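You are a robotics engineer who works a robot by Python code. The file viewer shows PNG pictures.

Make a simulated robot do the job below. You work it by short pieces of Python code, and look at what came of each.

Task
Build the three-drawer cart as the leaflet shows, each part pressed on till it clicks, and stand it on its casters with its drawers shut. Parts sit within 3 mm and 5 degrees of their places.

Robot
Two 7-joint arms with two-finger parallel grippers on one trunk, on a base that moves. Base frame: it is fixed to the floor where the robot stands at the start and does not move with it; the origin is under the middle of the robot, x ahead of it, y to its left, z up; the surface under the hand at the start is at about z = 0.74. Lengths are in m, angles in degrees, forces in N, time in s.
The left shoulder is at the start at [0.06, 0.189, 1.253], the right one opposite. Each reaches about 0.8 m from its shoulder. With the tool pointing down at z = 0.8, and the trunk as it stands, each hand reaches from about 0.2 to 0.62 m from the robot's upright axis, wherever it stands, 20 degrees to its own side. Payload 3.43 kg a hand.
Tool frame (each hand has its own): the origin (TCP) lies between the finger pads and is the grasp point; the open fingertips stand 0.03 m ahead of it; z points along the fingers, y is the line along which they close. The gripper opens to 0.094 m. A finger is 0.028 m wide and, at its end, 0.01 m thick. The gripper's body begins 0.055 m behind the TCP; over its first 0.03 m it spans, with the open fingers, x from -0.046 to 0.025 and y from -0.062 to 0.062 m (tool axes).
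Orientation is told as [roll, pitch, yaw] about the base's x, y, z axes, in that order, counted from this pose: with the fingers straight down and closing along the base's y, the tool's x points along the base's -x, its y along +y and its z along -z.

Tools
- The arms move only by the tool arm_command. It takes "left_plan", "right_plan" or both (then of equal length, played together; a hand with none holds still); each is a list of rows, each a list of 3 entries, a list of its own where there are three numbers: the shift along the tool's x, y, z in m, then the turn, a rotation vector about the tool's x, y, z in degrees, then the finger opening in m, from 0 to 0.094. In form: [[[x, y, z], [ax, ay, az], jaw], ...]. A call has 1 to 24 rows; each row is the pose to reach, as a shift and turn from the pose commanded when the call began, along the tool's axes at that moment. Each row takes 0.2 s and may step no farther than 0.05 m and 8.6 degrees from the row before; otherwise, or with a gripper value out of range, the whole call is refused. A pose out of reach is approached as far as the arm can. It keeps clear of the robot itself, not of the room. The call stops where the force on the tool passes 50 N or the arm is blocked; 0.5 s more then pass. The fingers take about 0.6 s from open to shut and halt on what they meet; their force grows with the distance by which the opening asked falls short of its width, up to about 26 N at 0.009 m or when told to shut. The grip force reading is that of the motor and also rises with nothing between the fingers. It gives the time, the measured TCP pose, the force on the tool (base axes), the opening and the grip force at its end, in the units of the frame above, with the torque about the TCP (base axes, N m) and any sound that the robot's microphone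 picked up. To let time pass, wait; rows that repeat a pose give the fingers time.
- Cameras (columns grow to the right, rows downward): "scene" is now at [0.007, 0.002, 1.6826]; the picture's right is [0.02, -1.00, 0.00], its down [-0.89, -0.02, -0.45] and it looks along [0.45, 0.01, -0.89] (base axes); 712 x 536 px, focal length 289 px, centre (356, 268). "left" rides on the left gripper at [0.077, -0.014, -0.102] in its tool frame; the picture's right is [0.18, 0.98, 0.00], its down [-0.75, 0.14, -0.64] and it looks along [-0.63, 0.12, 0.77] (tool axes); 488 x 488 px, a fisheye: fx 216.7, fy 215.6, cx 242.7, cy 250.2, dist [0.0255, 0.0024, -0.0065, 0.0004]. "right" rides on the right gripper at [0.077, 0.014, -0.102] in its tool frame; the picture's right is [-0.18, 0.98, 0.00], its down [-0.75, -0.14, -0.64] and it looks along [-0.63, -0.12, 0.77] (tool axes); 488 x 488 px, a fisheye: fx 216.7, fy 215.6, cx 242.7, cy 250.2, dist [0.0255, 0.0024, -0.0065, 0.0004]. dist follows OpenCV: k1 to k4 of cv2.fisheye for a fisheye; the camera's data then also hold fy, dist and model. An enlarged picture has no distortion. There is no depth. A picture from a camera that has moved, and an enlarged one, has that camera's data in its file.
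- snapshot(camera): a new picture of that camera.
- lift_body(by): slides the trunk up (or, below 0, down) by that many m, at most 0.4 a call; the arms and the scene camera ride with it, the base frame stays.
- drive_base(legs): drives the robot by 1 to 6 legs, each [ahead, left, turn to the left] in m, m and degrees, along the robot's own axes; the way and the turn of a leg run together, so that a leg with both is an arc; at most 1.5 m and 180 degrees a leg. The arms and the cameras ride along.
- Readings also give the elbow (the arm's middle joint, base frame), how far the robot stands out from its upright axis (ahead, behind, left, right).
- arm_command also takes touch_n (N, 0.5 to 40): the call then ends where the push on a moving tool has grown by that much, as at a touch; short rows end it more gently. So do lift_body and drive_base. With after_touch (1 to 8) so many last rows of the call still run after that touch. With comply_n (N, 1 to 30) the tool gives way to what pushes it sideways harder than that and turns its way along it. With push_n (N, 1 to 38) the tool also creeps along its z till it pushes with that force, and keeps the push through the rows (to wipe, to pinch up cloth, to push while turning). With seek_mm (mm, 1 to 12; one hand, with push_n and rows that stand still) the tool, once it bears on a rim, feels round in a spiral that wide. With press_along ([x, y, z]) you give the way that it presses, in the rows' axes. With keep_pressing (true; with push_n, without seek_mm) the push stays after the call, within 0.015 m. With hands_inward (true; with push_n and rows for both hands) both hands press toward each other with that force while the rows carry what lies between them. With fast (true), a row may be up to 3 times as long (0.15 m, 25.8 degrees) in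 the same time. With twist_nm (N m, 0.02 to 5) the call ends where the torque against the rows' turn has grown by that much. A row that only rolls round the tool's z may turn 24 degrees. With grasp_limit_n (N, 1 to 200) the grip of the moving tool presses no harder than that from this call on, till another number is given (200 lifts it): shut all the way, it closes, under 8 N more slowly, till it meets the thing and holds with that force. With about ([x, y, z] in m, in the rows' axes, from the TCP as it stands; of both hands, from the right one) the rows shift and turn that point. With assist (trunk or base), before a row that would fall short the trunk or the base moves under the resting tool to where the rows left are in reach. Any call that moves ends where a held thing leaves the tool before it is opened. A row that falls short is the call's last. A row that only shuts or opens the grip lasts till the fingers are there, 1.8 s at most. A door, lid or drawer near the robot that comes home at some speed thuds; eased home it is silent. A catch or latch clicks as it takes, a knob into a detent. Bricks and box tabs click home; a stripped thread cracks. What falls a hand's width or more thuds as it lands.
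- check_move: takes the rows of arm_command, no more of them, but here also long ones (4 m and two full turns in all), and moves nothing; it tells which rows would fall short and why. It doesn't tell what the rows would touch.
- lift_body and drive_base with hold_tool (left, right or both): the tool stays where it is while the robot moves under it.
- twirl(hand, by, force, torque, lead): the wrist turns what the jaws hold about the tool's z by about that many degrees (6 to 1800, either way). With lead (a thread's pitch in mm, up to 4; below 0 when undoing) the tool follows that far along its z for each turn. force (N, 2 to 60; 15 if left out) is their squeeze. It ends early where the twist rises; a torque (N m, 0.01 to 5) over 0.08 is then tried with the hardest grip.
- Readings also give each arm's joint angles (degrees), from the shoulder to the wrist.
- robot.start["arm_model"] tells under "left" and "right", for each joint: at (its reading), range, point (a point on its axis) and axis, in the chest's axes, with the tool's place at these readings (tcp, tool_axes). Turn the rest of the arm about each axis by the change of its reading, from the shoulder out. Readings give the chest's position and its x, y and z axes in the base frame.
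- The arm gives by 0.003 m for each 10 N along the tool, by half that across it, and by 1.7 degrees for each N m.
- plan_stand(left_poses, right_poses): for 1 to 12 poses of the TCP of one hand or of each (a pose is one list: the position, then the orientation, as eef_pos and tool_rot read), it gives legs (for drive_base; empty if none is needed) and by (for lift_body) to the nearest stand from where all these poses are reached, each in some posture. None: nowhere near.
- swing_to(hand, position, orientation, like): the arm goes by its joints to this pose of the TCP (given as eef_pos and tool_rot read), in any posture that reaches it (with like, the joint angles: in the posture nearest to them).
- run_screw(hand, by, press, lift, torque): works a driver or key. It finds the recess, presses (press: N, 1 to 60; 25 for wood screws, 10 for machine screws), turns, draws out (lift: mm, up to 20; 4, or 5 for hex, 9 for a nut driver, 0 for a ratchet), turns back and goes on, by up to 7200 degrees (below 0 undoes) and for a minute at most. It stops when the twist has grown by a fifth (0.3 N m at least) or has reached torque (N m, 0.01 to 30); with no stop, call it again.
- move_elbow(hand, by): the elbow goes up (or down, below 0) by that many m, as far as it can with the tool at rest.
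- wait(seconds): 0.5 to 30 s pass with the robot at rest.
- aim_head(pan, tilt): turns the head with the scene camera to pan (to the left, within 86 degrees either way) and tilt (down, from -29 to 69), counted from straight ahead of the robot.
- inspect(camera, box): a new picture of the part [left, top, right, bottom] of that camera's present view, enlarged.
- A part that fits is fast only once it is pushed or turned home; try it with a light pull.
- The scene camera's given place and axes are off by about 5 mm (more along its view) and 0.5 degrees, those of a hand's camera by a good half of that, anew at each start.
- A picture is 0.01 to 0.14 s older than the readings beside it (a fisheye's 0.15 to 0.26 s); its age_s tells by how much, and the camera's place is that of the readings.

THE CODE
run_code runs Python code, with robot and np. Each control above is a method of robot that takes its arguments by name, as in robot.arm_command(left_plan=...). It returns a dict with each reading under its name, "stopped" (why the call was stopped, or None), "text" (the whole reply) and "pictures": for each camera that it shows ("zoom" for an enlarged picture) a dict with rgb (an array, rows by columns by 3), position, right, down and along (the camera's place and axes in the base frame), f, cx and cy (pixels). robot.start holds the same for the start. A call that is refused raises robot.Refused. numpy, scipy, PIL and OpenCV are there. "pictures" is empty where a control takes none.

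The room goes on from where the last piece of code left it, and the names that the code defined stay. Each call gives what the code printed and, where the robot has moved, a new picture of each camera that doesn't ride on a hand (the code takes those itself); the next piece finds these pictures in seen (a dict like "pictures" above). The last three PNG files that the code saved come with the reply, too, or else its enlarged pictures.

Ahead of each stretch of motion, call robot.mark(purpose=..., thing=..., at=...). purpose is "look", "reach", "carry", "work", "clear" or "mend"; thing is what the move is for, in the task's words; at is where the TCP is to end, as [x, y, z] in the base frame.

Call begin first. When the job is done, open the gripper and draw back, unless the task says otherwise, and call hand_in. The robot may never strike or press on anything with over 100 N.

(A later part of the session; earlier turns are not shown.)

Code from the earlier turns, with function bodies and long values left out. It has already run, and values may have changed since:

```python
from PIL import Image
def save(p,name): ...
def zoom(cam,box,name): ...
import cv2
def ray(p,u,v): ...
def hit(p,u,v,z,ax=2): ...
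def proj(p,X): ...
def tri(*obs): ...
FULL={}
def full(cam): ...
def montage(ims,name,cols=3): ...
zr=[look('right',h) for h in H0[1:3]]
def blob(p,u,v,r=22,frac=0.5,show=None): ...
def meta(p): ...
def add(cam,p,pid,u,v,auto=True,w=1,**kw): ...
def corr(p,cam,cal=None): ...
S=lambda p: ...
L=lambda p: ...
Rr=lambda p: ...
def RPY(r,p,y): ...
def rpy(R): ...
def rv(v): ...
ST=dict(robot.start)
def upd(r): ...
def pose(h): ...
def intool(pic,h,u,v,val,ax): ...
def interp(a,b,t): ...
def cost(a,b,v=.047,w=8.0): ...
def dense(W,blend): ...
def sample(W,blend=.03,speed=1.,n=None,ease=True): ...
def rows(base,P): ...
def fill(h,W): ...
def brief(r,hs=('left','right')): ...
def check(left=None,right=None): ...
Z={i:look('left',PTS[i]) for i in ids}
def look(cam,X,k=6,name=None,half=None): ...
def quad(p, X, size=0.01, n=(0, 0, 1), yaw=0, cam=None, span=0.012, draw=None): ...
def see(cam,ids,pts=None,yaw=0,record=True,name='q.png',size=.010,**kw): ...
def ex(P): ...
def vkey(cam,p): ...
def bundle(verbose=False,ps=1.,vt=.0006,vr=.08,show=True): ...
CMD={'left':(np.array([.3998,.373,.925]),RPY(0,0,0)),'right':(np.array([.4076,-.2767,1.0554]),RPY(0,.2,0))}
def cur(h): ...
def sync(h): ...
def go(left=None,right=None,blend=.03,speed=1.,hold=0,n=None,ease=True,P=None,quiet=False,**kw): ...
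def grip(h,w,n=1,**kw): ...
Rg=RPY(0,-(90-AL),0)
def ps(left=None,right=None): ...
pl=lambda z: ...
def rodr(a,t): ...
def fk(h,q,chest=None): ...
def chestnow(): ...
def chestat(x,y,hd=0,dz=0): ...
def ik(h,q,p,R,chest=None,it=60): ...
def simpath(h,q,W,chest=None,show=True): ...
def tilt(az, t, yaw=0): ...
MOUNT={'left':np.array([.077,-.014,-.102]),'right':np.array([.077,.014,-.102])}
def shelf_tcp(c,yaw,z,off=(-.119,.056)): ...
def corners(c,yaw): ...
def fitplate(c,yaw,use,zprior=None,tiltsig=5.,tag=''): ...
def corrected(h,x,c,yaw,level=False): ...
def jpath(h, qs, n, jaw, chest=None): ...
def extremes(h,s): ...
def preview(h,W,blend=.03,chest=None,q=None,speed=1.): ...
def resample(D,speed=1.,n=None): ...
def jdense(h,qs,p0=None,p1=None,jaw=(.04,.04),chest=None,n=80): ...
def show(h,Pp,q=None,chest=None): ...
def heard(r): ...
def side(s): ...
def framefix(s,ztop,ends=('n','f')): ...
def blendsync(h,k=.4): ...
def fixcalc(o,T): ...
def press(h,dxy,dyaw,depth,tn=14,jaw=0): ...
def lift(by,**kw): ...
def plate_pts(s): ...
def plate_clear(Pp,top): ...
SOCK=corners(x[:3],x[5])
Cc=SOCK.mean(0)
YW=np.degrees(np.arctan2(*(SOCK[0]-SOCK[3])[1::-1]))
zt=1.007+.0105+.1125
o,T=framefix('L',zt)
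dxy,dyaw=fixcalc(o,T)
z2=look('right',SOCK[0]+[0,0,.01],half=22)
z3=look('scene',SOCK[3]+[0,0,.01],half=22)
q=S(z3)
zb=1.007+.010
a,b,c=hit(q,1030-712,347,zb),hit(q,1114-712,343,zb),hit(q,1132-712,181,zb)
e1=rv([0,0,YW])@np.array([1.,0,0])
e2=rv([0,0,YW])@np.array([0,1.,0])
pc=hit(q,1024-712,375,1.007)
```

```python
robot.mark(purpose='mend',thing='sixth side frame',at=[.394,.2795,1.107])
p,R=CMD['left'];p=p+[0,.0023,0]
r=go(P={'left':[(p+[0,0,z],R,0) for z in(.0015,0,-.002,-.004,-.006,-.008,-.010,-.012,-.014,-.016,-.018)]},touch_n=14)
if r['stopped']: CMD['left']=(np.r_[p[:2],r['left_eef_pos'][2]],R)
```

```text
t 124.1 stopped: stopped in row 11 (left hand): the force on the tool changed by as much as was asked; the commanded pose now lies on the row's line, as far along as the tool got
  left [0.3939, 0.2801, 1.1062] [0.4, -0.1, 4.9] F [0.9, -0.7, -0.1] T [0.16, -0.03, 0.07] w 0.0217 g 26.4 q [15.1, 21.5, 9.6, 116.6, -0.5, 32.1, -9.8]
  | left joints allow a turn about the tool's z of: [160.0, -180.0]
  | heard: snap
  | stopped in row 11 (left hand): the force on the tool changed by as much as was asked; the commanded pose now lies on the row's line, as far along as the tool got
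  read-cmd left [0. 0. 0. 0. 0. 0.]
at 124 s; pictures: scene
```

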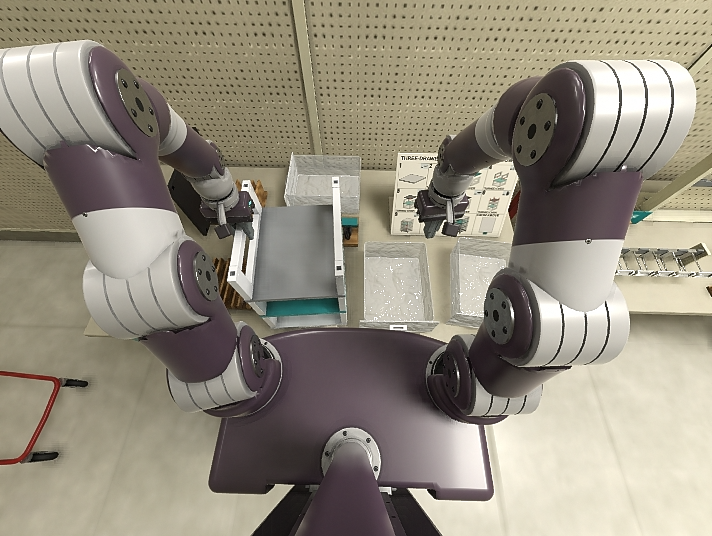

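```python
S0=meta(robot.start['pictures']['scene']);k=712/95
ZC=dict(S0);ZC.update(f=S0['f']*k,cx=356+(356-322.5)*k,cy=268+(268-230)*k)
qc=S(ZC);qr=Rr(zr[0]);ql=L(Z['B1'])
print('right wheel faces',[tri((qc,*s),(qr,*t)) for s,t in[((576,271),(135,412)),((445,268),(239,395)),((314,264),(345,382)),((184,261),(453,367))]])
print('left wheel face',tri((qc,513,270),(ql,307,408)),tri((qc,380,267),(ql,417,420)))
print('flange',[hit(qc,*s,.772) for s in[(153,315),(283,318),(413,320),(543,323)]])
print('handle top',tri((qc,620,172),(qr,549-488,962-488)),tri((qc,481,170),(qr,636-488,957-488)),tri((qc,619,226),(qr,555-488,931-488)))
full('right');z=look('right',[.63,.1,.8],half=45,name='a.png');save(zr[0],'b.png');save(Z['B1'],'c.png');ZRC=z
```

```text
right wheel faces [(array([0.603 , 0.022 , 0.8003]), [0.0001, 0.0001]), (array([0.6027, 0.0861, 0.7995]), [0.0006, 0.0006]), (array([0.6046, 0.1505, 0.7984]), [0.0001, 0.0001]), (array([0.6061, 0.2147, 0.7965]), [0.0001, 0.0001])]
left wheel face (array([0.6038, 0.053 , 0.7996]), [0.0007, 0.0007]) (array([0.6016, 0.1176, 0.8018]), [0.0001, 0.0001])
flange [array([0.59  , 0.2325, 0.772 ]), array([0.59  , 0.1677, 0.772 ]), array([0.5906, 0.103 , 0.772 ]), array([0.5906, 0.0382, 0.772 ])]
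handle top (array([0.6745, 0.0025, 0.7785]), [0.0039, 0.0039]) (array([0.685 , 0.074 , 0.7692]), [0.0004, 0.0004]) (array([0.6456, 0.0019, 0.7747]), [0.0023, 0.0023])
at 124 s; pictures: a.png, b.png, c.png
```

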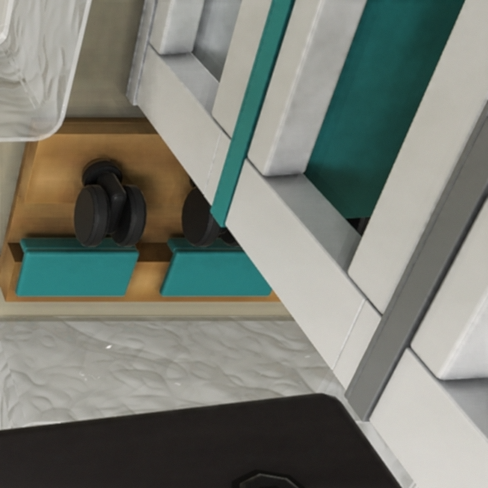

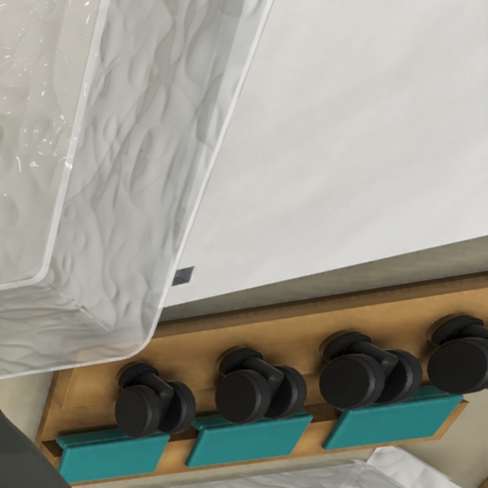

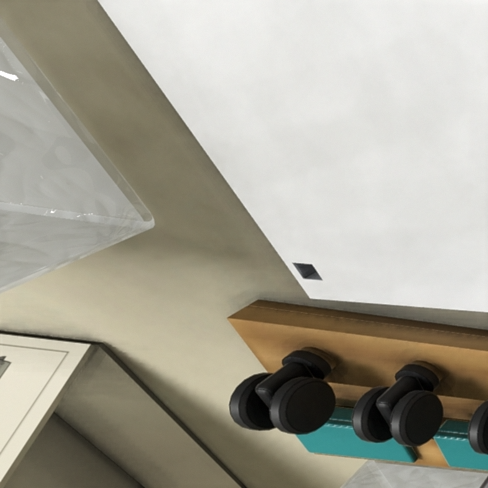

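```python
full('scene');full('right')
im=FULL['scene']['rgb'].astype(np.uint8).copy();q=S(FULL['scene']);im=cv2.resize(im,None,fx=2,fy=2)
for h in('left','right'):
    p,R,pts,ax=fk(h,ST[h+'_joint angles'])
    for i,rad in((1,.06),(2,.055),(3,.055),(4,.045),(5,.04),(6,.045)):
        a=ax[i];u=np.cross(a,[.3,.2,.9]);u/=np.linalg.norm(u);v=np.cross(a,u)
        for off in((-.05,.05) if i<4 else (0,)):
            P=np.array([proj(q,pts[i]+a*off+rad*(np.cos(t)*u+np.sin(t)*v))*2 for t in np.linspace(0,6.3,30)]).astype(np.int32);cv2.polylines(im,[P],True,(255,255,0),1)
Image.fromarray(im).save('a.png')
ZD=zoom('scene',[350,228,550,345],'b.png');ZDr=zoom('right',[100,10,340,250],'c.png')
```

```text
at 124 s; pictures: a.png, b.png, c.png
```

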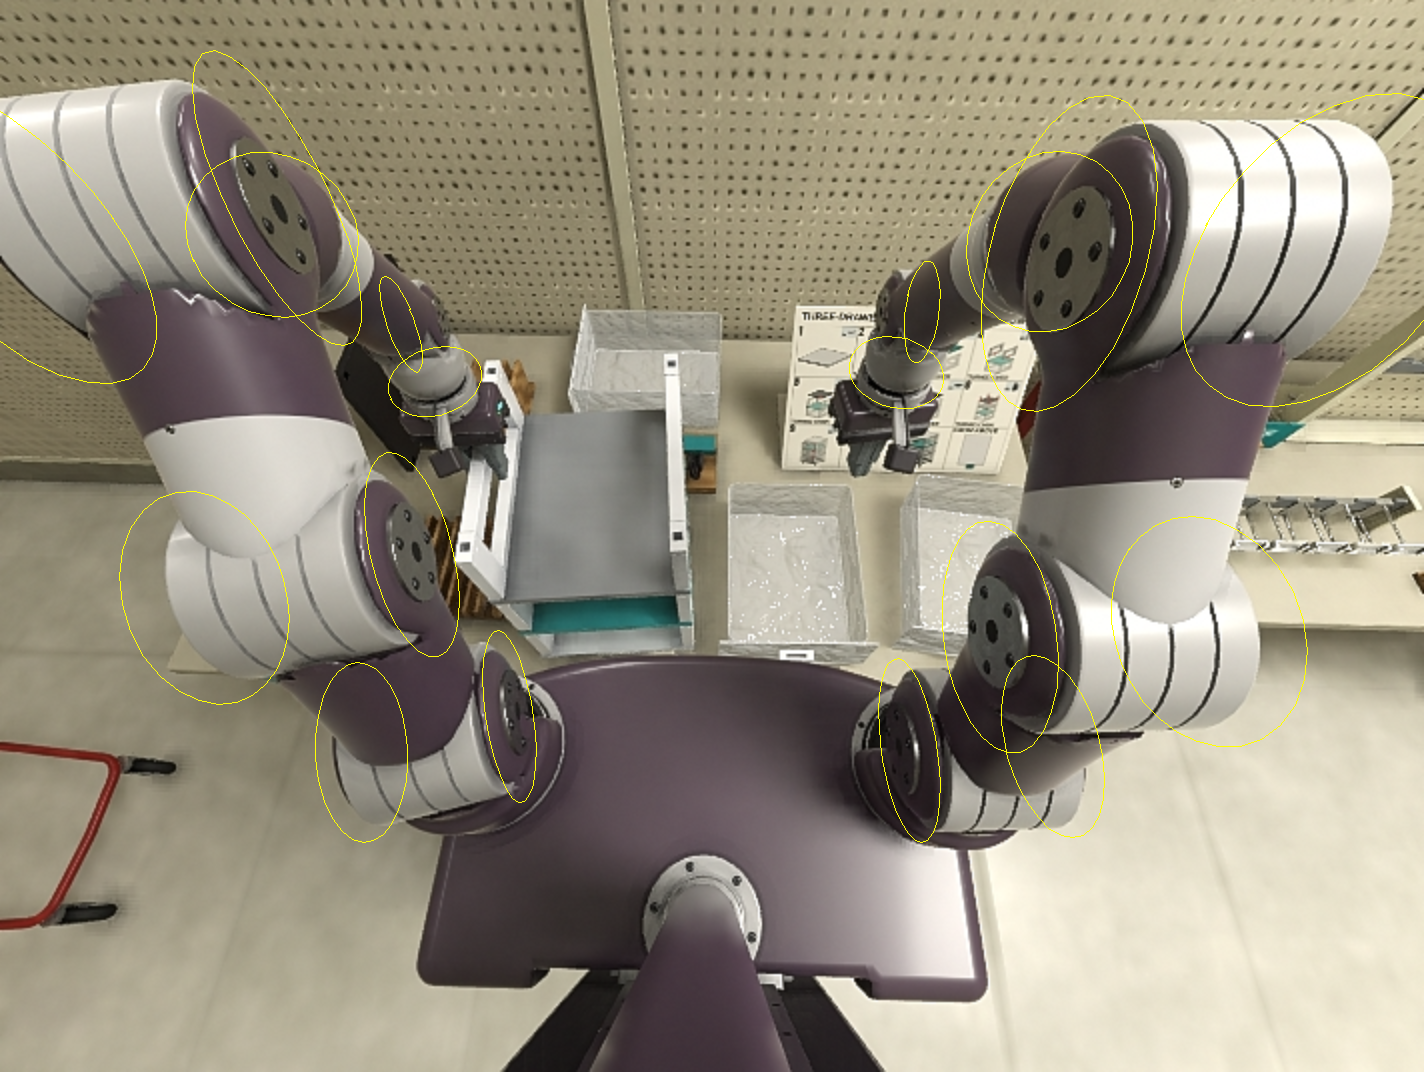

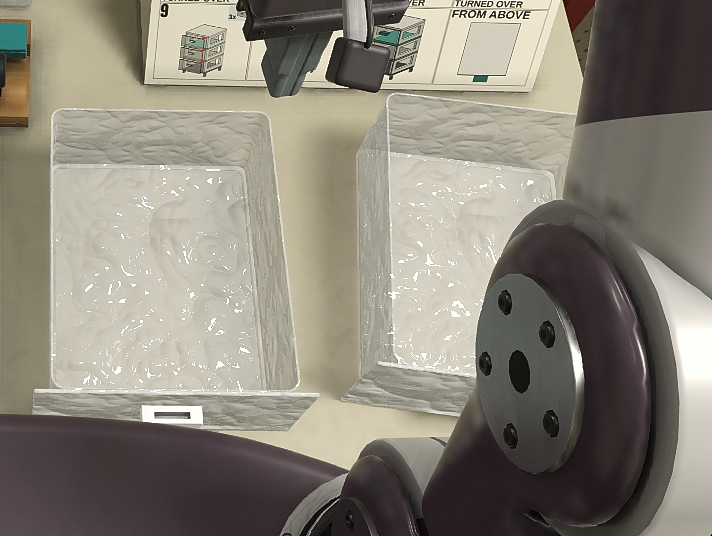

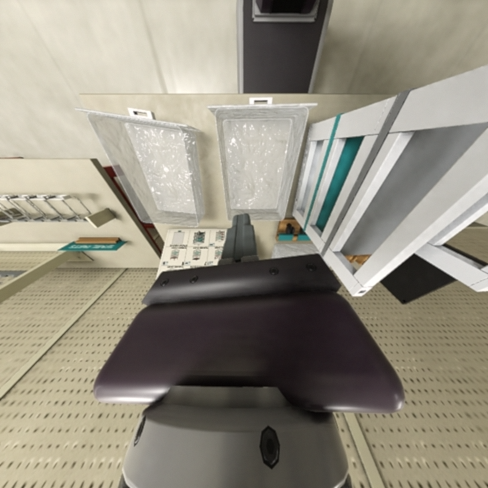

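```python
zA=look('right',[.262,-.02,.84],half=14);zB=look('right',[.262,-.235,.84],half=14);zC=look('right',[.25,-.125,.81],half=14);zD=look('right',[.29,-.28,.84],half=14)
zE=look('right',[.52,-.03,.84],half=20);zF=look('right',[.53,-.27,.84],half=25)
montage([zA,zB,zC,zD,zE,zF],'a.png')
ZD2=zoom('scene',[352,300,452,345],'b.png')
```

```text
at 124 s; pictures: a.png, b.png
```

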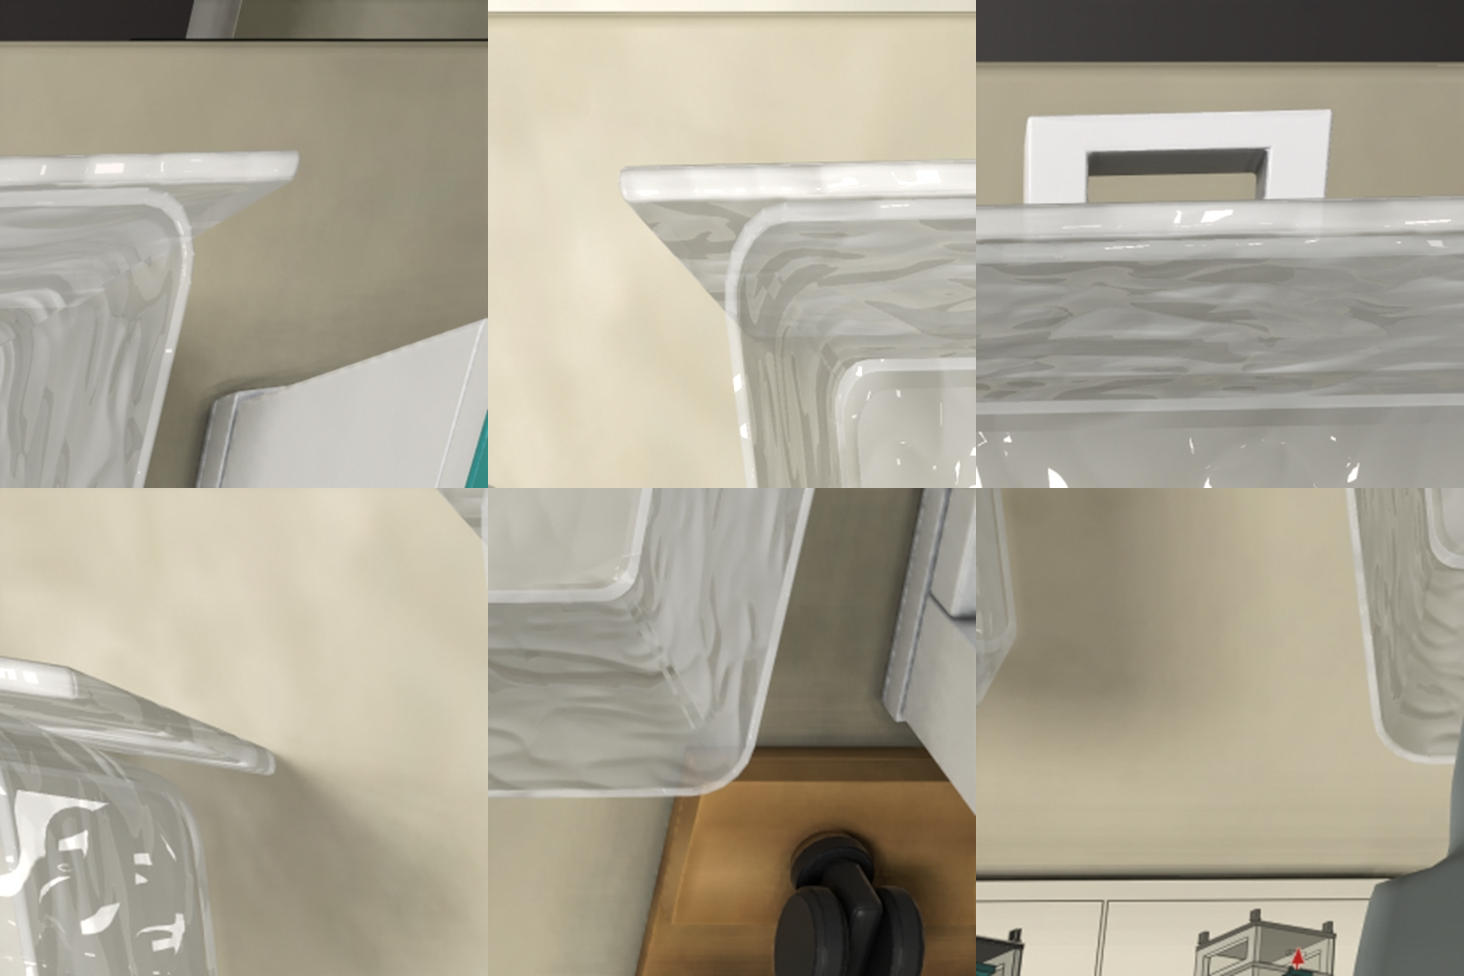

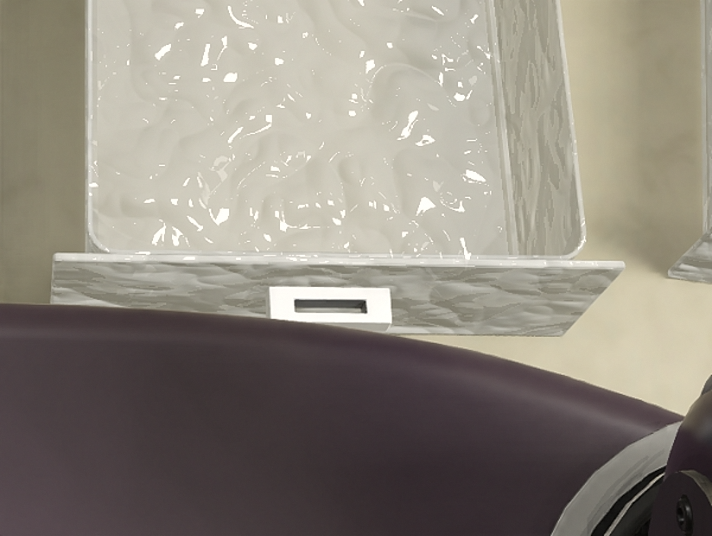

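```python
s2=S(ZD2);s1=S(ZD)
print('D1 panel top L',tri((s2,53,256),(Rr(zA),298,152)),'R',tri((s2,625,264),(Rr(zB),622-488,168)))
print('bracket outer',tri((s2,271,320),(Rr(zC),1331-976,110)),tri((s2,391,322),(Rr(zC),1028-976,118)))
print('slot outer',tri((s2,295,313),(Rr(zC),1269-976,147)),tri((s2,367,314),(Rr(zC),1087-976,152)))
print('D2 panel top L',tri((s1,377,364),(Rr(zD),72,667-488)),'bottom',tri((s1,342,401),(Rr(zD),273,755-488)))
print('table edge',hit(Rr(zC),100,62,.74),hit(Rr(zC),450,63,.74))
print('panel bottom R',hit(s2,565,336,.742))
for z in(.84,.845):
    print(z,'box',[hit(s1,*s,z) for s in[(50,109),(272,112),(300,391),(50,388)]],'D2 far L',hit(s1,385,93,z))
print('far wall by right',hit(Rr(zE),640-488,795-488,.84),hit(Rr(zE),775-488,640-488,.84),'floor',hit(s1,150,166,.742))
print('slot inner',hit(s2,295,300,.80),hit(s2,367,301,.80),hit(s2,269,287,.80))
```

```text
D1 panel top L (array([ 0.2499, -0.013 ,  0.8477]), [0.0018, 0.0018]) R (array([ 0.2527, -0.2502,  0.8514]), [0.0005, 0.0005])
bracket outer (array([ 0.2345, -0.1067,  0.8154]), [0.0009, 0.0009]) (array([ 0.2352, -0.1582,  0.815 ]), [0.0009, 0.0009])
slot outer (array([ 0.2382, -0.1169,  0.8147]), [0.0006, 0.0006]) (array([ 0.2387, -0.148 ,  0.8142]), [0.0008, 0.0008])
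D2 panel top L (array([ 0.281 , -0.3028,  0.8487]), [0.0009, 0.0009]) bottom (array([ 0.2814, -0.3049,  0.7351]), [0.0004, 0.0004])
table edge [ 0.2119 -0.1473  0.74  ] [ 0.2121 -0.0777  0.74  ]
panel bottom R [ 0.2505 -0.2505  0.742 ]
0.84 box [array([ 0.5325, -0.0224,  0.84  ]), array([ 0.5349, -0.2369,  0.84  ]), array([ 0.2584, -0.2367,  0.84  ]), array([ 0.2557, -0.0255,  0.84  ])] D2 far L [ 0.5597 -0.3493  0.84  ]
0.845 box [array([ 0.5293, -0.0223,  0.845 ]), array([ 0.5318, -0.2355,  0.845 ]), array([ 0.2569, -0.2353,  0.845 ]), array([ 0.2542, -0.0254,  0.845 ])] D2 far L [ 0.5564 -0.3472  0.845 ]
far wall by right [ 0.5337 -0.0461  0.84  ] [ 0.495  -0.0231  0.84  ] floor [ 0.5265 -0.1303  0.742 ]
slot inner [ 0.2483 -0.1184  0.8   ] [ 0.2486 -0.15    0.8   ] [ 0.2538 -0.1072  0.8   ]
at 124 s; pictures: none, as the robot has not moved
```

```python
def boxdist(P,c,half,yaw):
    d=np.abs((np.atleast_2d(P)-c)@rv([0,0,yaw]))-half
    return np.linalg.norm(np.maximum(d,0),axis=1)+np.minimum(d.max(1),0)
def armballs(h,q,chest=None,jaw=.04):
    p,R,pts,ax=fk(h,q,chest);B=[];N=[]
    for i,j,r,n in((1,2,.062,'upper'),(2,3,.062,'mid'),(3,4,.058,'elbow'),(4,5,.042,'fore'),(5,6,.042,'wrist')):
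        for t in np.linspace(0,1,6): B.append(np.r_[pts[i]+(pts[j]-pts[i])*t,r]);N.append(n)
    for x in(-.046,0,.025):
        for y in(-.062,0,.062):
            for z in(-.055,-.085,-.115): B.append(np.r_[p+R@[x if z>-.1 else max(x,-.03),y,z],0.]);N.append('body')
    B.append(np.r_[p+R@(MOUNT[h]+[.005,0,-.008]),.024]);N.append('cam')
    return np.array(B),N
def clearance(h,q,boxes,chest=None):
    B,N=armballs(h,q,chest);out=[]
    for name,(c,half,yaw) in boxes.items():
        d=boxdist(B[:,:3],np.array(c),np.array(half),yaw)-B[:,3];k=d.argmin();out.append('%s %.3f(%s)'%(name,d[k],N[k]))
    return ' '.join(out)
CART={'cart':([.403,.164,.93],[.144,.125,.19],4.7)}
G=np.array([.625,.586,.9315]);PRE=G-.09*Rg[:,2]
for by,dz in((0,-.05),(0,-.08),(.06,-.03),(.1,0),(.12,0)):
    ch=chestat(0,by,0,dz)
    for P in(PRE,G,G+[0,0,.08]):
        q,e=ik('left',[45,70,25,45,-60,-45,30],P,Rg,ch,200);print(by,dz,np.round(q),'%.4f'%e,clearance('left',q,CART,ch))
for by in(0,-.03,-.06,-.12):
    ch=chestat(0,by,0,.165)
    for z in(1.127,1.25):
        P,Rq=shelf_tcp(Cc,4.7,z);q,e=ik('left',[75,70,60,85,-94,-87,52],P,Rq,ch,200);print('place',by,z,np.round(q),'%.4f'%e)
```

```text
0 -0.05 [ 53.  63.  24.  55. -77. -48.  41.] 0.0000 cart 0.115(mid)
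0 -0.05 [ 46.  89.   5.  35. -85. -41.  59.] 0.0001 cart 0.043(mid)
0 -0.05 [ 46.  73.  10.  46. -85. -41.  60.] 0.0001 cart 0.087(mid)
0 -0.08 [ 53.  58.  25.  58. -78. -48.  43.] 0.0001 cart 0.103(mid)
0 -0.08 [ 46.  82.   8.  39. -84. -41.  58.] 0.0001 cart 0.040(mid)
0 -0.08 [ 46.  68.  10.  48. -87. -41.  62.] 0.0000 cart 0.074(mid)
0.06 -0.03 [ 49.  56.  35.  61. -64. -49.  28.] 0.0000 cart 0.146(upper)
0.06 -0.03 [ 42.  77.  20.  44. -67. -41.  40.] 0.0000 cart 0.106(mid)
0.06 -0.03 [ 42.  62.  23.  54. -69. -40.  43.] 0.0001 cart 0.134(upper)
0.1 0 [ 45.  55.  40.  62. -56. -51.  20.] 0.0000 cart 0.168(upper)
0.1 0 [ 38.  76.  26.  44. -57. -42.  31.] 0.0000 cart 0.144(mid)
0.1 0 [ 38.  60.  30.  55. -59. -41.  33.] 0.0001 cart 0.163(upper)
0.12 0 [ 43.  53.  43.  64. -52. -51.  17.] 0.0002 cart 0.171(upper)
0.12 0 [ 36.  73.  30.  46. -53. -42.  27.] 0.0000 cart 0.154(upper)
0.12 0 [ 36.  57.  33.  57. -54. -41.  29.] 0.0000 cart 0.168(upper)
place 0 1.127 [ 74.  66.  63.  91. -94. -87.  49.] 0.0000
place 0 1.25 [ 74.  39.  63. 119. -93. -87.  49.] 0.0000
place -0.03 1.127 [ 78.  65.  60.  91. -97. -85.  55.] 0.0000
place -0.03 1.25 [ 78.  37.  59. 118. -97. -85.  56.] 0.0000
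place -0.06 1.127 [ 80.  64.  57.  90. -99. -85.  60.] 0.0001
place -0.06 1.25 [ 80.  37.  56. 116. -99. -85.  62.] 0.0000
place -0.12 1.127 [  83.   64.   51.   86. -103.  -85.   71.] 0.0000
place -0.12 1.25 [  83.   38.   49.  110. -103.  -86.   74.] 0.0000
at 124 s; pictures: none, as the robot has not moved
```

```python
p,R=CMD['left'];pu=p+[0,0,.064];qn=np.array(ST['left_joint angles']);q1,e=ik('left',qn,pu,R)
PRE2=PRE+[0,0,.06]
qb,e=ik('left',[53,62,28,55,-77,-48,42],PRE2,Rg);print(np.round(q1),np.round(qb),e)
D=dense([(p,R,.045),(pu,R,.045)],.0)+jdense('left',[q1,[26,12,20,108,0,12,-21],[40,20,32,96,-4,-14,-28],[50,42,34,74,-45,-38,10],qb],(pu,R),(PRE2,Rg),(.045,.045))[1:]
PL=resample(D);print(len(PL));show('left',PL)
q=qn
for s in PL: q,e=ik('left',q,s[0],s[1]);print(clearance('left',q,CART),end=' | ')
rc=check(left=[s[:2] for s in PL[:24]])
```

```text
[ 16.  16.   4. 115.   0.  44. -11.] [ 53.  61.  26.  54. -78. -48.  43.] 2.6744597622963415e-05
16
[0.394 0.281 1.131] [ 16.  20.   8. 116.   0.  37. -11.] 0.000 minz 1.096 maxx 0.445 y 0.217 0.347
[0.396 0.283 1.17 ] [ 16.  16.   5. 115.   0.  43. -11.] 0.000 minz 1.135 maxx 0.446 y 0.219 0.349
[0.415 0.303 1.168] [ 18.  16.   6. 116.   0.  35. -14.] 0.000 minz 1.130 maxx 0.457 y 0.237 0.366
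[0.434 0.329 1.166] [ 21.  16.   7. 116.  -0.  26. -17.] 0.000 minz 1.126 maxx 0.469 y 0.260 0.388
[0.45  0.36  1.164] [ 24.  17.   8. 115.  -0.  16. -19.] 0.000 minz 1.122 maxx 0.479 y 0.289 0.415
[0.463 0.398 1.161] [ 28.  19.  10. 114.  -1.   7. -22.] 0.000 minz 1.118 maxx 0.495 y 0.324 0.447
[0.465 0.441 1.148] [ 32.  22.  12. 113.  -2.  -2. -24.] 0.000 minz 1.104 maxx 0.500 y 0.364 0.483
[0.462 0.482 1.131] [ 36.  26.  14. 110.  -2. -10. -27.] 0.000 minz 1.087 maxx 0.499 y 0.404 0.525
[0.463 0.525 1.124] [ 40.  30.  15. 107.  -4. -18. -29.] 0.000 minz 1.079 maxx 0.502 y 0.443 0.570
[0.475 0.565 1.121] [ 44.  35.  15. 102. -10. -26. -24.] 0.000 minz 1.078 maxx 0.517 y 0.480 0.611
[0.49  0.585 1.105] [ 47.  42.  15.  96. -23. -33. -13.] 0.000 minz 1.065 maxx 0.534 y 0.500 0.631
[0.503 0.586 1.083] [ 49.  48.  14.  92. -35. -38.  -1.] 0.000 minz 1.042 maxx 0.547 y 0.505 0.631
[0.514 0.584 1.059] [ 51.  55.  12.  87. -46. -42.  10.] 0.000 minz 1.014 maxx 0.557 y 0.507 0.630
[0.527 0.584 1.045] [ 52.  62.   9.  81. -58. -46.  21.] 0.000 minz 0.995 maxx 0.569 y 0.513 0.637
[0.538 0.585 1.035] [ 53.  68.   5.  74. -69. -48.  32.] 0.000 minz 0.985 maxx 0.577 y 0.520 0.645
[0.543 0.586 1.03 ] [ 53.  71.   3.  71. -75. -49.  38.] 0.000 minz 0.981 maxx 0.581 y 0.524 0.648
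cart 0.066(body) | cart 0.104(body) | cart 0.097(body) | cart 0.087(body) | cart 0.076(body) | cart 0.072(body) | cart 0.084(body) | cart 0.110(body) | cart 0.136(body) | cart 0.168(body) | cart 0.177(upper) | cart 0.176(upper) | cart 0.173(upper) | cart 0.167(upper) | cart 0.157(upper) | cart 0.151(upper) | every row is in reach
at 124 s; pictures: scene
```

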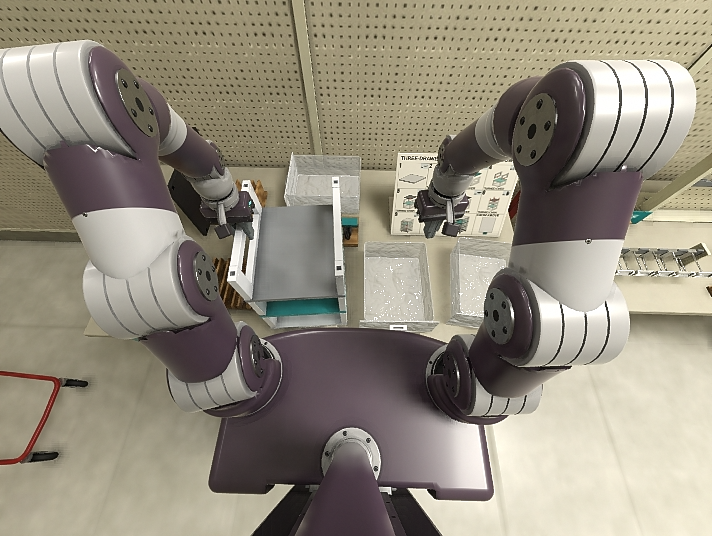

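```python
PL=[(s[0]+[0,0,.008*(0<i<7)],s[1],s[2]) for i,s in enumerate(PL)]
assert max(np.linalg.norm(PL[i][0]-PL[i+1][0]) for i in range(len(PL)-1))<.05
robot.mark(purpose='clear',thing='sixth side frame',at=pu.tolist())
r=grip('left',.045,quiet=True)
robot.mark(purpose='reach',thing='black shelf',at=G.tolist())
r=go(P={'left':PL});assert not r['stopped']
r=lift(-.06);blendsync('left',.6)
full('left');full('scene');print(clearance('left',ST['left_joint angles'],CART))
z1=zoom('left',[205,190,285,270],'a.png');z3=look('scene',[.6,.586,1.0],name='c.png')
def bright(n,g=2.2):
    im=np.asarray(Image.open(n)).astype(float)/255;Image.fromarray((im**(1/g)*255).astype(np.uint8)).save(n)
bright('a.png');bright('c.png')
```

```text
t 128.9 stopped: None
  left [0.5425, 0.5839, 1.0306] [0.6, -64.9, -0.4] F [-0.6, -0.5, 0.6] T [0.0, 0.01, -0.01] w 0.0448 g 0.1 q [53.0, 66.7, 9.6, 68.7, -74.0, -48.6, 37.1]
  | left joints allow a turn about the tool's z of: [240.0, -130.0]
  read-cmd left [-0.9 -2.1  1.1  0.3  0.1  0.1]
t 130.2 stopped: None
  left [0.5447, 0.5849, 0.9718] [0.6, -65.0, -0.4] F [0.0, -0.5, -0.4] T [0.02, -0.01, 0.01] w 0.0448 g 0.1 q [53.0, 66.3, 10.7, 67.8, -74.0, -48.6, 37.3]
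  right [0.3981, -0.1693, 1.0691] [0.4, -0.3, 10.3] F [-0.3, 0.4, 0.0] T [0.0, -0.01, 0.02] w 0.0 g 19.3 q [-2.8, 14.4, 14.4, 114.2, 0.6, 36.7, -7.9]
trunk [-0.766, 0.224] [array([ 1.3, -1.1,  5.3]), array([-1.9,  0.7,  4.1])]
cart 0.108(mid)
at 130 s; pictures: scene, a.png, c.png
```

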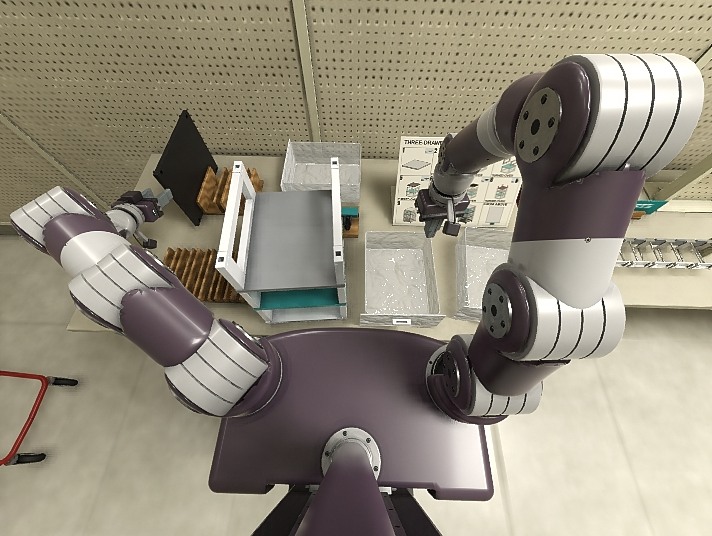

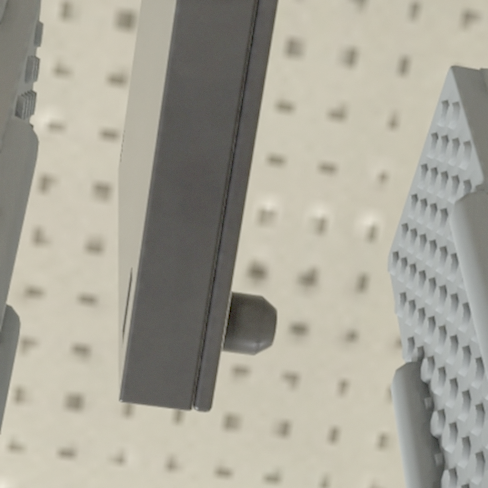

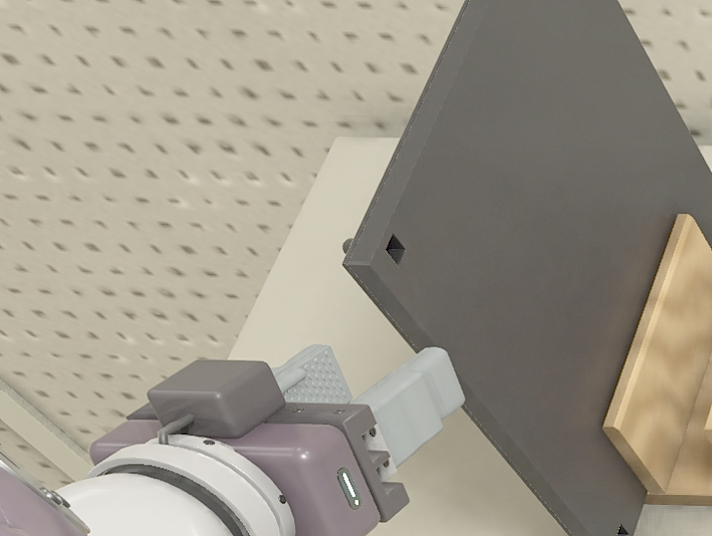

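```python
def lift(by,**kw):
    r=upd(robot.lift_body(by=by,**kw))
    for h in CMD:
        if kw.get('hold_tool') not in(h,'both'):
            d=by if abs(pose(h)[0][2]-CMD[h][0][2]-by)<.004 else pose(h)[0][2]-CMD[h][0][2]
            CMD[h]=(CMD[h][0]+[0,0,d],CMD[h][1])
    brief(r);print('trunk',r['trunk travel left (down, up)'],[np.round((pose(h)[0]-CMD[h][0])*1000,1) for h in CMD]);return r
CMD['right']=(CMD['right'][0]+[-.001,0,.0035],CMD['right'][1]);blendsync('left',.5)
q1,q3=L(z1),S(z3)
A,e=tri((q1,120,401),(q3,371,265));print(A,e);Bq,e=tri((q1,211,411),(q3,343,263));print(Bq,e)
yc=(A[1]+Bq[1])/2;print('tcp by camera',FULL['left']['position']-pose('left')[1]@MOUNT['left'])
assert abs(yc-.585)<.004 and abs(A[0]-.6)<.004
G=np.array([A[0]+.025,yc+.0005,A[2]-.125+.056]);print(G)
rc=check(left=[(G-.05*Rg[:,2],Rg),(G,)]);assert 'every row' in rc['text']
r=go(left=[(G-.05*Rg[:,2],Rg),(G,)],blend=.02,speed=.7);print(clearance('left',ST['left_joint angles'],CART))
assert not r['stopped']
r=grip('left',0)
robot.mark(purpose='carry',thing='black shelf',at=[.281,.211,1.127])
r=lift(ST['trunk travel left (down, up)'][1]-.004)
full('scene');full('right')
x=fitplate([.403,.164,1.12],4.7,{'scene':[0,1,2,3],'right':[0,1,2]},zprior=(1.12,.0005),tiltsig=.02)
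```

```text
[0.6012 0.5784 1.0005] [0.0, 0.0]
[0.6021 0.5923 1.0004] [0.0001, 0.0001]
tcp by camera [0.5441 0.5843 0.9702]
[0.6262 0.5859 0.9315]
every row is in reach
t 131.4 stopped: None
  left [0.6249, 0.5839, 0.9312] [-0.9, -64.8, 0.2] F [0.4, 0.4, 0.0] T [0.03, -0.03, -0.04] w 0.0448 g 0.0 q [46.3, 88.8, -1.2, 43.0, -82.8, -41.8, 56.4]
  | left joints allow a turn about the tool's z of: [250.0, -110.0]
  read-cmd left [-1.3 -2.  -0.3 -0.4  0.2 -0.6]
cart 0.042(mid)
t 132.4 stopped: None
  left [0.6258, 0.5842, 0.9287] [-0.6, -64.8, 0.5] F [-0.7, 0.5, 1.3] T [0.06, 0.01, 0.0] w 0.0181 g 26.1 q [46.2, 88.7, -1.0, 43.1, -82.3, -41.4, 56.0]
  | left_mean force: [-0.28, 0.0, 0.09]
  | right_mean force: [0.25, 0.34, -0.19]
  | left joints allow a turn about the tool's z of: [250.0, -110.0]
  read-cmd left [-0.4 -1.7 -2.8 -0.3  0.2 -0. ]
t 135.6 stopped: None
  left [0.6253, 0.5851, 1.1475] [-0.7, -65.0, 0.5] F [-0.6, 0.1, -1.6] T [-0.01, 0.3, 0.01] w 0.0181 g 26.1 q [46.3, 90.9, -6.5, 47.3, -81.2, -41.8, 54.6]
  right [0.3993, -0.1685, 1.2868] [0.3, -0.2, 10.3] F [-0.7, 0.5, -0.2] T [0.0, 0.0, 0.03] w 0.0 g 18.9 q [-2.9, 15.0, 12.9, 115.1, 0.6, 36.7, -7.9]
trunk [-0.986, 0.004] [array([-0.9, -0.8, -4. ]), array([ 0.3,  1.5, -1.7])]
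scene 0 [0.5167 0.2885 1.12  ] off mm [-1.2 -0.5  0. ] size 10.8 score 21.8
scene 1 [0.5359 0.0595 1.12  ] off mm [-0.8  0.1  0. ] size 10.8 score 22.6
scene 2 [0.2872 0.0383 1.12  ] off mm [-0.9 -0.7  0. ] size 10.8 score 23.5
scene 3 [0.2681 0.2681 1.12  ] off mm [-1.2 -0.5  0. ] size 10.8 score 23.9
right 0 [0.5152 0.2866 1.12  ] off mm [-2.6 -2.4  0. ] size 10.4 score 17.6
right 1 [0.5348 0.0588 1.12  ] off mm [-2.  -0.6  0. ] size 10.8 score 19.4
right 2 [0.2874 0.0379 1.12  ] off mm [-0.7 -1.1  0. ] size 10.8 score 19.8
centre [0.402  0.1637 1.1194] roll,pitch,yaw [-0.    0.    4.79] res 0.63
[[0.5167 0.2889 1.1194]
 [0.5359 0.0593 1.1194]
 [0.2874 0.0385 1.1194]
 [0.2681 0.2681 1.1194]]
at 136 s; pictures: scene, q_scene.png, q_right.png
```

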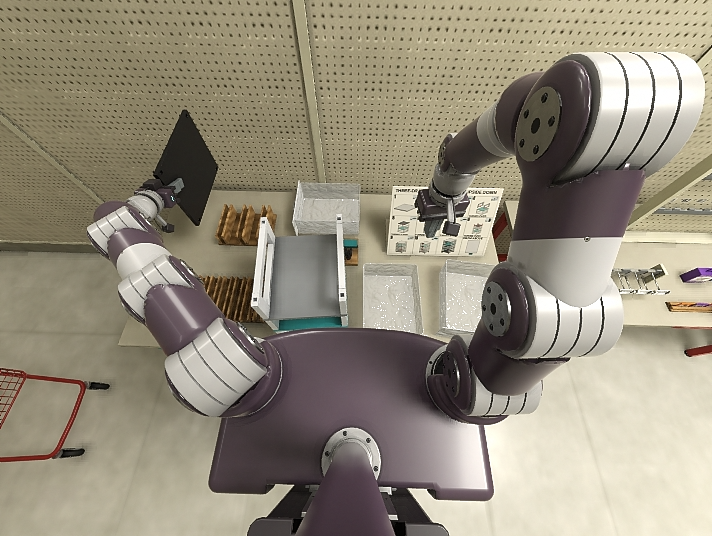

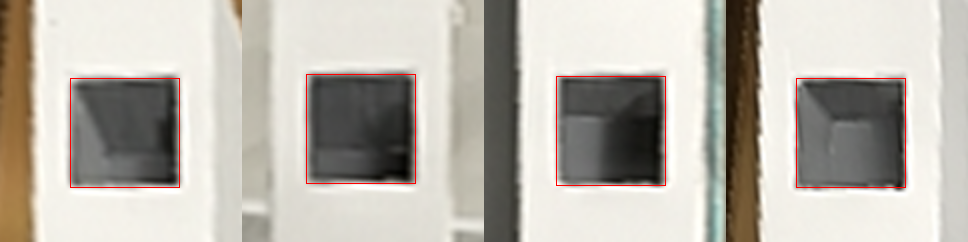

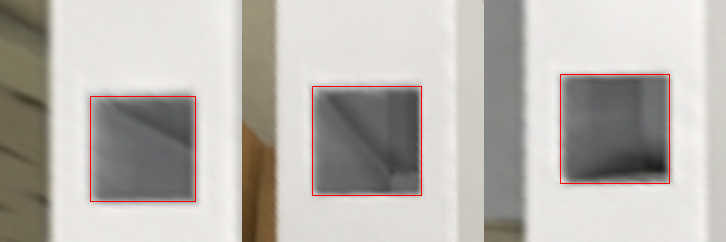

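```python
SOCK=corners([.402,.1637,1.12],4.77);YW=4.77;Cc=SOCK.mean(0);blendsync('left',.5)
off=(-.1175,.054)
p1,Rp=shelf_tcp(Cc,YW+.3,1.205,off);p2,_=shelf_tcp(Cc,YW+.3,1.12+.007+.024,off)
Rm=interp((p1,Rg,0),(p1,Rp,0),.72)[1]
W=[([.53,.565,1.215],Rg),([.37,.44,1.245],Rm),(p1,Rp),(p2,)]
Pp=sample(fill('left',W),[.06,.06,.035],.85);plate_clear(Pp,1.12);show('left',Pp[::2])
r=check(left=[s[:2] for s in Pp[-24:]])
```

```text
[0.609 0.582 1.161] over cart by 9.000 xmax 0.87 ymax 0.60
[0.578 0.575 1.182] over cart by 9.000 xmax 0.84 ymax 0.59
[0.547 0.566 1.201] over cart by 9.000 xmax 0.81 ymax 0.59
[0.517 0.551 1.215] over cart by 9.000 xmax 0.78 ymax 0.58
[0.495 0.538 1.221] over cart by 9.000 xmax 0.76 ymax 0.57
[0.479 0.525 1.225] over cart by 9.000 xmax 0.75 ymax 0.57
[0.463 0.512 1.228] over cart by 9.000 xmax 0.73 ymax 0.57
[0.447 0.5   1.231] over cart by 9.000 xmax 0.72 ymax 0.56
[0.431 0.488 1.234] over cart by 9.000 xmax 0.70 ymax 0.56
[0.415 0.475 1.237] over cart by 9.000 xmax 0.69 ymax 0.55
[0.399 0.461 1.239] over cart by -0.004 xmax 0.67 ymax 0.54
[0.382 0.443 1.24 ] over cart by 0.013 xmax 0.66 ymax 0.53
[0.364 0.417 1.24 ] over cart by 0.030 xmax 0.64 ymax 0.50
[0.348 0.383 1.235] over cart by 0.040 xmax 0.62 ymax 0.47
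[0.334 0.348 1.229] over cart by 0.045 xmax 0.61 ymax 0.44
[0.321 0.313 1.223] over cart by 0.050 xmax 0.60 ymax 0.40
[0.307 0.278 1.217] over cart by 0.056 xmax 0.58 ymax 0.37
[0.294 0.243 1.211] over cart by 0.062 xmax 0.57 ymax 0.34
[0.282 0.212 1.195] over cart by 0.057 xmax 0.56 ymax 0.30
[0.28  0.207 1.166] over cart by 0.029 xmax 0.56 ymax 0.30
[0.28  0.207 1.151] over cart by 0.014 xmax 0.56 ymax 0.30
[0.609 0.582 1.161] [ 47.  84.  -4.  56. -77. -43.  48.] 0.000 minz 1.112 maxx 0.646 y 0.520 0.644
[0.547 0.566 1.201] [ 52.  67.   2.  78. -72. -49.  37.] 0.000 minz 1.152 maxx 0.584 y 0.504 0.630
[0.495 0.538 1.221] [ 56.  59.   5.  91. -75. -57.  43.] 0.000 minz 1.176 maxx 0.533 y 0.477 0.613
[0.463 0.512 1.228] [ 59.  56.   7.  97. -79. -63.  51.] 0.000 minz 1.189 maxx 0.501 y 0.456 0.597
[0.431 0.488 1.234] [ 63.  54.   8. 103. -82. -69.  59.] 0.000 minz 1.193 maxx 0.469 y 0.438 0.576
[0.399 0.461 1.239] [ 66.  53.  10. 108. -86. -75.  65.] 0.000 minz 1.189 maxx 0.437 y 0.407 0.548
[0.364 0.417 1.24 ] [ 69.  52.  14. 115. -88. -81.  66.] 0.000 minz 1.182 maxx 0.402 y 0.358 0.499
[0.334 0.348 1.229] [ 70.  53.  21. 124. -89. -84.  58.] 0.000 minz 1.169 maxx 0.372 y 0.288 0.424
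[0.307 0.278 1.217] [ 71.  58.  29. 128. -90. -87.  47.] 0.000 minz 1.155 maxx 0.345 y 0.217 0.348
[0.282 0.212 1.195] [ 73.  69.  38. 126. -92. -87.  37.] 0.000 minz 1.133 maxx 0.320 y 0.152 0.274
[0.28  0.207 1.151] [ 74.  78.  38. 117. -92. -87.  38.] 0.000 minz 1.089 maxx 0.318 y 0.147 0.269
left hand would fall short: row 17, 18, 19, 20, 21 (row 17: the arm would meet the robot's body; short by 0.004 m and 0.0 degrees; another posture of the arm reaches the last pose; with assist the robot looks for a place from which the rows are in reach)
at 136 s; pictures: scene
```

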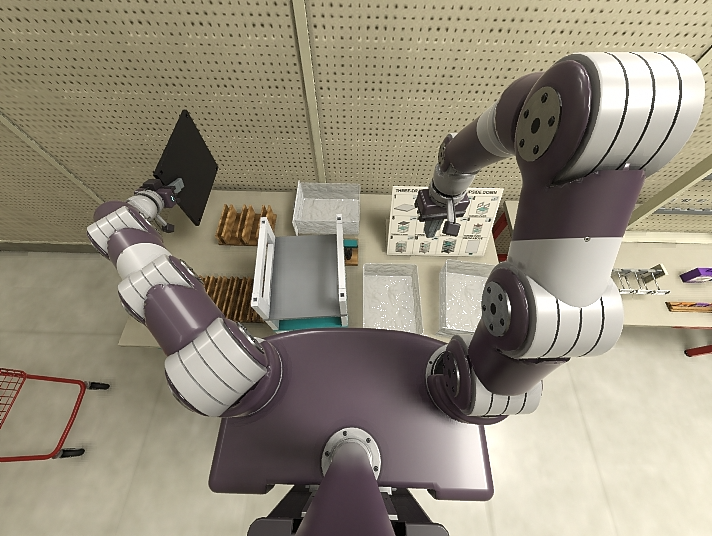

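```python
sh=np.array([0,.12,0])
Rm=interp((p1,Rg,0),(p1,Rp,0),.8)[1]
W=[([.50,.475,1.235],interp((p1,Rg,0),(p1,Rp,0),.12)[1]),([.36,.39,1.245],Rm),(p1+[0,0,-.01],Rp),(p2,)]
Pp=sample([(CMD['left'][0]-sh,CMD['left'][1],0)]+fill('left',W)[1:],[.06,.06,.035],.85);plate_clear(Pp,1.12)
r=check(left=[(s[0]+sh,s[1]) for s in Pp[-22:]]+[(p2+sh-[0,0,.024],),(p2+sh-[0,0,.024]-.085*Rp[:,2],)])
for t in(25,35):
    Rt2=tilt(53,t,30);r=check(right=[(np.array([.40,.164,1.2])+sh,Rt2),(np.array([.40,.164,1.134])+sh-.03*Rt2[:,2],)])
```

```text
[0.608 0.467 1.162] over cart by 9.000 xmax 0.87 ymax 0.49
[0.575 0.469 1.184] over cart by 9.000 xmax 0.84 ymax 0.49
[0.542 0.472 1.206] over cart by 9.000 xmax 0.81 ymax 0.50
[0.508 0.468 1.224] over cart by 9.000 xmax 0.77 ymax 0.50
[0.484 0.461 1.233] over cart by 9.000 xmax 0.75 ymax 0.51
[0.464 0.453 1.237] over cart by 9.000 xmax 0.73 ymax 0.51
[0.448 0.443 1.239] over cart by 9.000 xmax 0.72 ymax 0.50
[0.432 0.434 1.24 ] over cart by -0.030 xmax 0.70 ymax 0.50
[0.417 0.425 1.241] over cart by -0.015 xmax 0.69 ymax 0.50
[0.401 0.415 1.242] over cart by 0.001 xmax 0.67 ymax 0.49
[0.385 0.402 1.242] over cart by 0.018 xmax 0.66 ymax 0.49
[0.368 0.385 1.241] over cart by 0.035 xmax 0.64 ymax 0.47
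[0.348 0.359 1.236] over cart by 0.050 xmax 0.62 ymax 0.45
[0.331 0.324 1.227] over cart by 0.054 xmax 0.61 ymax 0.42
[0.316 0.288 1.217] over cart by 0.055 xmax 0.59 ymax 0.38
[0.3   0.253 1.207] over cart by 0.056 xmax 0.58 ymax 0.34
[0.285 0.218 1.195] over cart by 0.054 xmax 0.56 ymax 0.31
[0.28  0.207 1.167] over cart by 0.030 xmax 0.56 ymax 0.30
[0.28  0.207 1.151] over cart by 0.014 xmax 0.56 ymax 0.30
every row is in reach
every row is in reach
every row is in reach
at 136 s; pictures: scene
```

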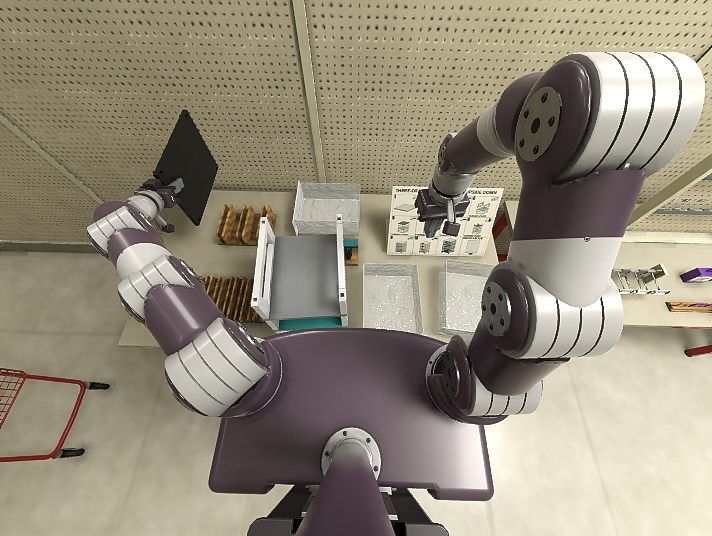

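```python
def drive(legs,**kw):
    a=np.array(ST['robot x, y, heading']);r=upd(robot.drive_base(legs=legs,**kw));b=np.array(r['robot x, y, heading'])
    D=rv([0,0,b[2]-a[2]])
    for h in CMD:
        if kw.get('hold_tool') not in(h,'both'): CMD[h]=(np.r_[b[:2],0]+D@(CMD[h][0]-np.r_[a[:2],0]),D@CMD[h][1])
    brief(r);print('base',b,[np.round((pose(h)[0]-CMD[h][0])*1000,1) for h in CMD]);return r
r=drive([[0,-.12,0]])
blendsync('left');blendsync('right')
full('scene');full('right')
x=fitplate([.402,.1637,1.12],4.77,{'scene':[0,1,2,3]},zprior=(1.12,.0001),tiltsig=.02)
SOCK=corners(x[:3],x[5]);YW=x[5];Cc=SOCK.mean(0)
p1,Rp=shelf_tcp(Cc,YW+.3,1.20,off);p2,_=shelf_tcp(Cc,YW+.3,1.12+.007+.024,off)
W=[([.50,.485,1.275],interp((p1,Rg,0),(p1,Rp,0),.12)[1]),([.365,.40,1.275],interp((p1,Rg,0),(p1,Rp,0),.8)[1]),(p1,Rp),(p2,)]
Pp=sample(fill('left',W),[.06,.06,.035],.85);plate_clear(Pp,1.12)
rc=check(left=[s[:2] for s in Pp[-24:]])
```

```text
t 137.4 stopped: None
  left [0.626, 0.4589, 1.1498] [-0.5, -65.1, 0.1] F [0.2, 0.1, -3.1] T [0.01, 0.34, -0.01] w 0.0181 g 26.0 q [46.2, 90.5, -6.3, 47.8, -80.9, -41.8, 54.2]
  right [0.3979, -0.2946, 1.2877] [0.4, -0.2, 10.2] F [0.2, -0.3, -0.8] T [0.0, 0.02, 0.02] w 0.0 g 19.0 q [-2.7, 14.9, 12.9, 115.2, 0.6, 36.8, -8.1]
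base [-0.0005 -0.1219 -0.2   ] [array([-4.1, -2.1,  0.3]), array([-1.5, -1.3, -0.8])]
scene 0 [0.5179 0.2868 1.12  ] off mm [ 1.2 -2.1  0. ] size 10.8 score 22.0
scene 1 [0.5366 0.0569 1.12  ] off mm [ 0.8 -2.3  0. ] size 10.8 score 21.7
scene 2 [0.2877 0.0362 1.12  ] off mm [ 0.4 -2.4  0. ] size 10.8 score 22.6
scene 3 [0.2667 0.266  1.12  ] off mm [-1.4 -2.1  0. ] size 10.4 score 2.9
centre [0.4024 0.1614 1.12  ] roll,pitch,yaw [ 0.   -0.01  4.78] res 1.64
[[0.517  0.2866 1.12  ]
 [0.5362 0.057  1.12  ]
 [0.2877 0.0362 1.12  ]
 [0.2685 0.2658 1.12  ]]
[0.614 0.463 1.164] over cart by 9.000 xmax 0.88 ymax 0.48
[0.586 0.468 1.191] over cart by 9.000 xmax 0.85 ymax 0.49
[0.559 0.474 1.217] over cart by 9.000 xmax 0.82 ymax 0.50
[0.531 0.478 1.243] over cart by 9.000 xmax 0.80 ymax 0.51
[0.502 0.476 1.262] over cart by 9.000 xmax 0.77 ymax 0.51
[0.481 0.469 1.271] over cart by 9.000 xmax 0.75 ymax 0.51
[0.464 0.462 1.274] over cart by 9.000 xmax 0.73 ymax 0.52
[0.449 0.453 1.275] over cart by 9.000 xmax 0.72 ymax 0.51
[0.434 0.444 1.275] over cart by 0.022 xmax 0.70 ymax 0.51
[0.42  0.435 1.275] over cart by 0.019 xmax 0.69 ymax 0.51
[0.406 0.425 1.275] over cart by 0.033 xmax 0.68 ymax 0.50
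[0.39  0.413 1.274] over cart by 0.048 xmax 0.66 ymax 0.50
[0.374 0.397 1.271] over cart by 0.063 xmax 0.65 ymax 0.49
[0.356 0.373 1.264] over cart by 0.075 xmax 0.63 ymax 0.46
[0.339 0.341 1.252] over cart by 0.076 xmax 0.62 ymax 0.43
[0.325 0.308 1.24 ] over cart by 0.073 xmax 0.60 ymax 0.40
[0.311 0.275 1.227] over cart by 0.070 xmax 0.59 ymax 0.37
[0.296 0.241 1.214] over cart by 0.066 xmax 0.57 ymax 0.33
[0.283 0.211 1.195] over cart by 0.056 xmax 0.56 ymax 0.30
[0.281 0.205 1.166] over cart by 0.029 xmax 0.56 ymax 0.30
[0.281 0.205 1.151] over cart by 0.014 xmax 0.56 ymax 0.30
every row is in reach
at 137 s; pictures: scene, q_scene.png
```

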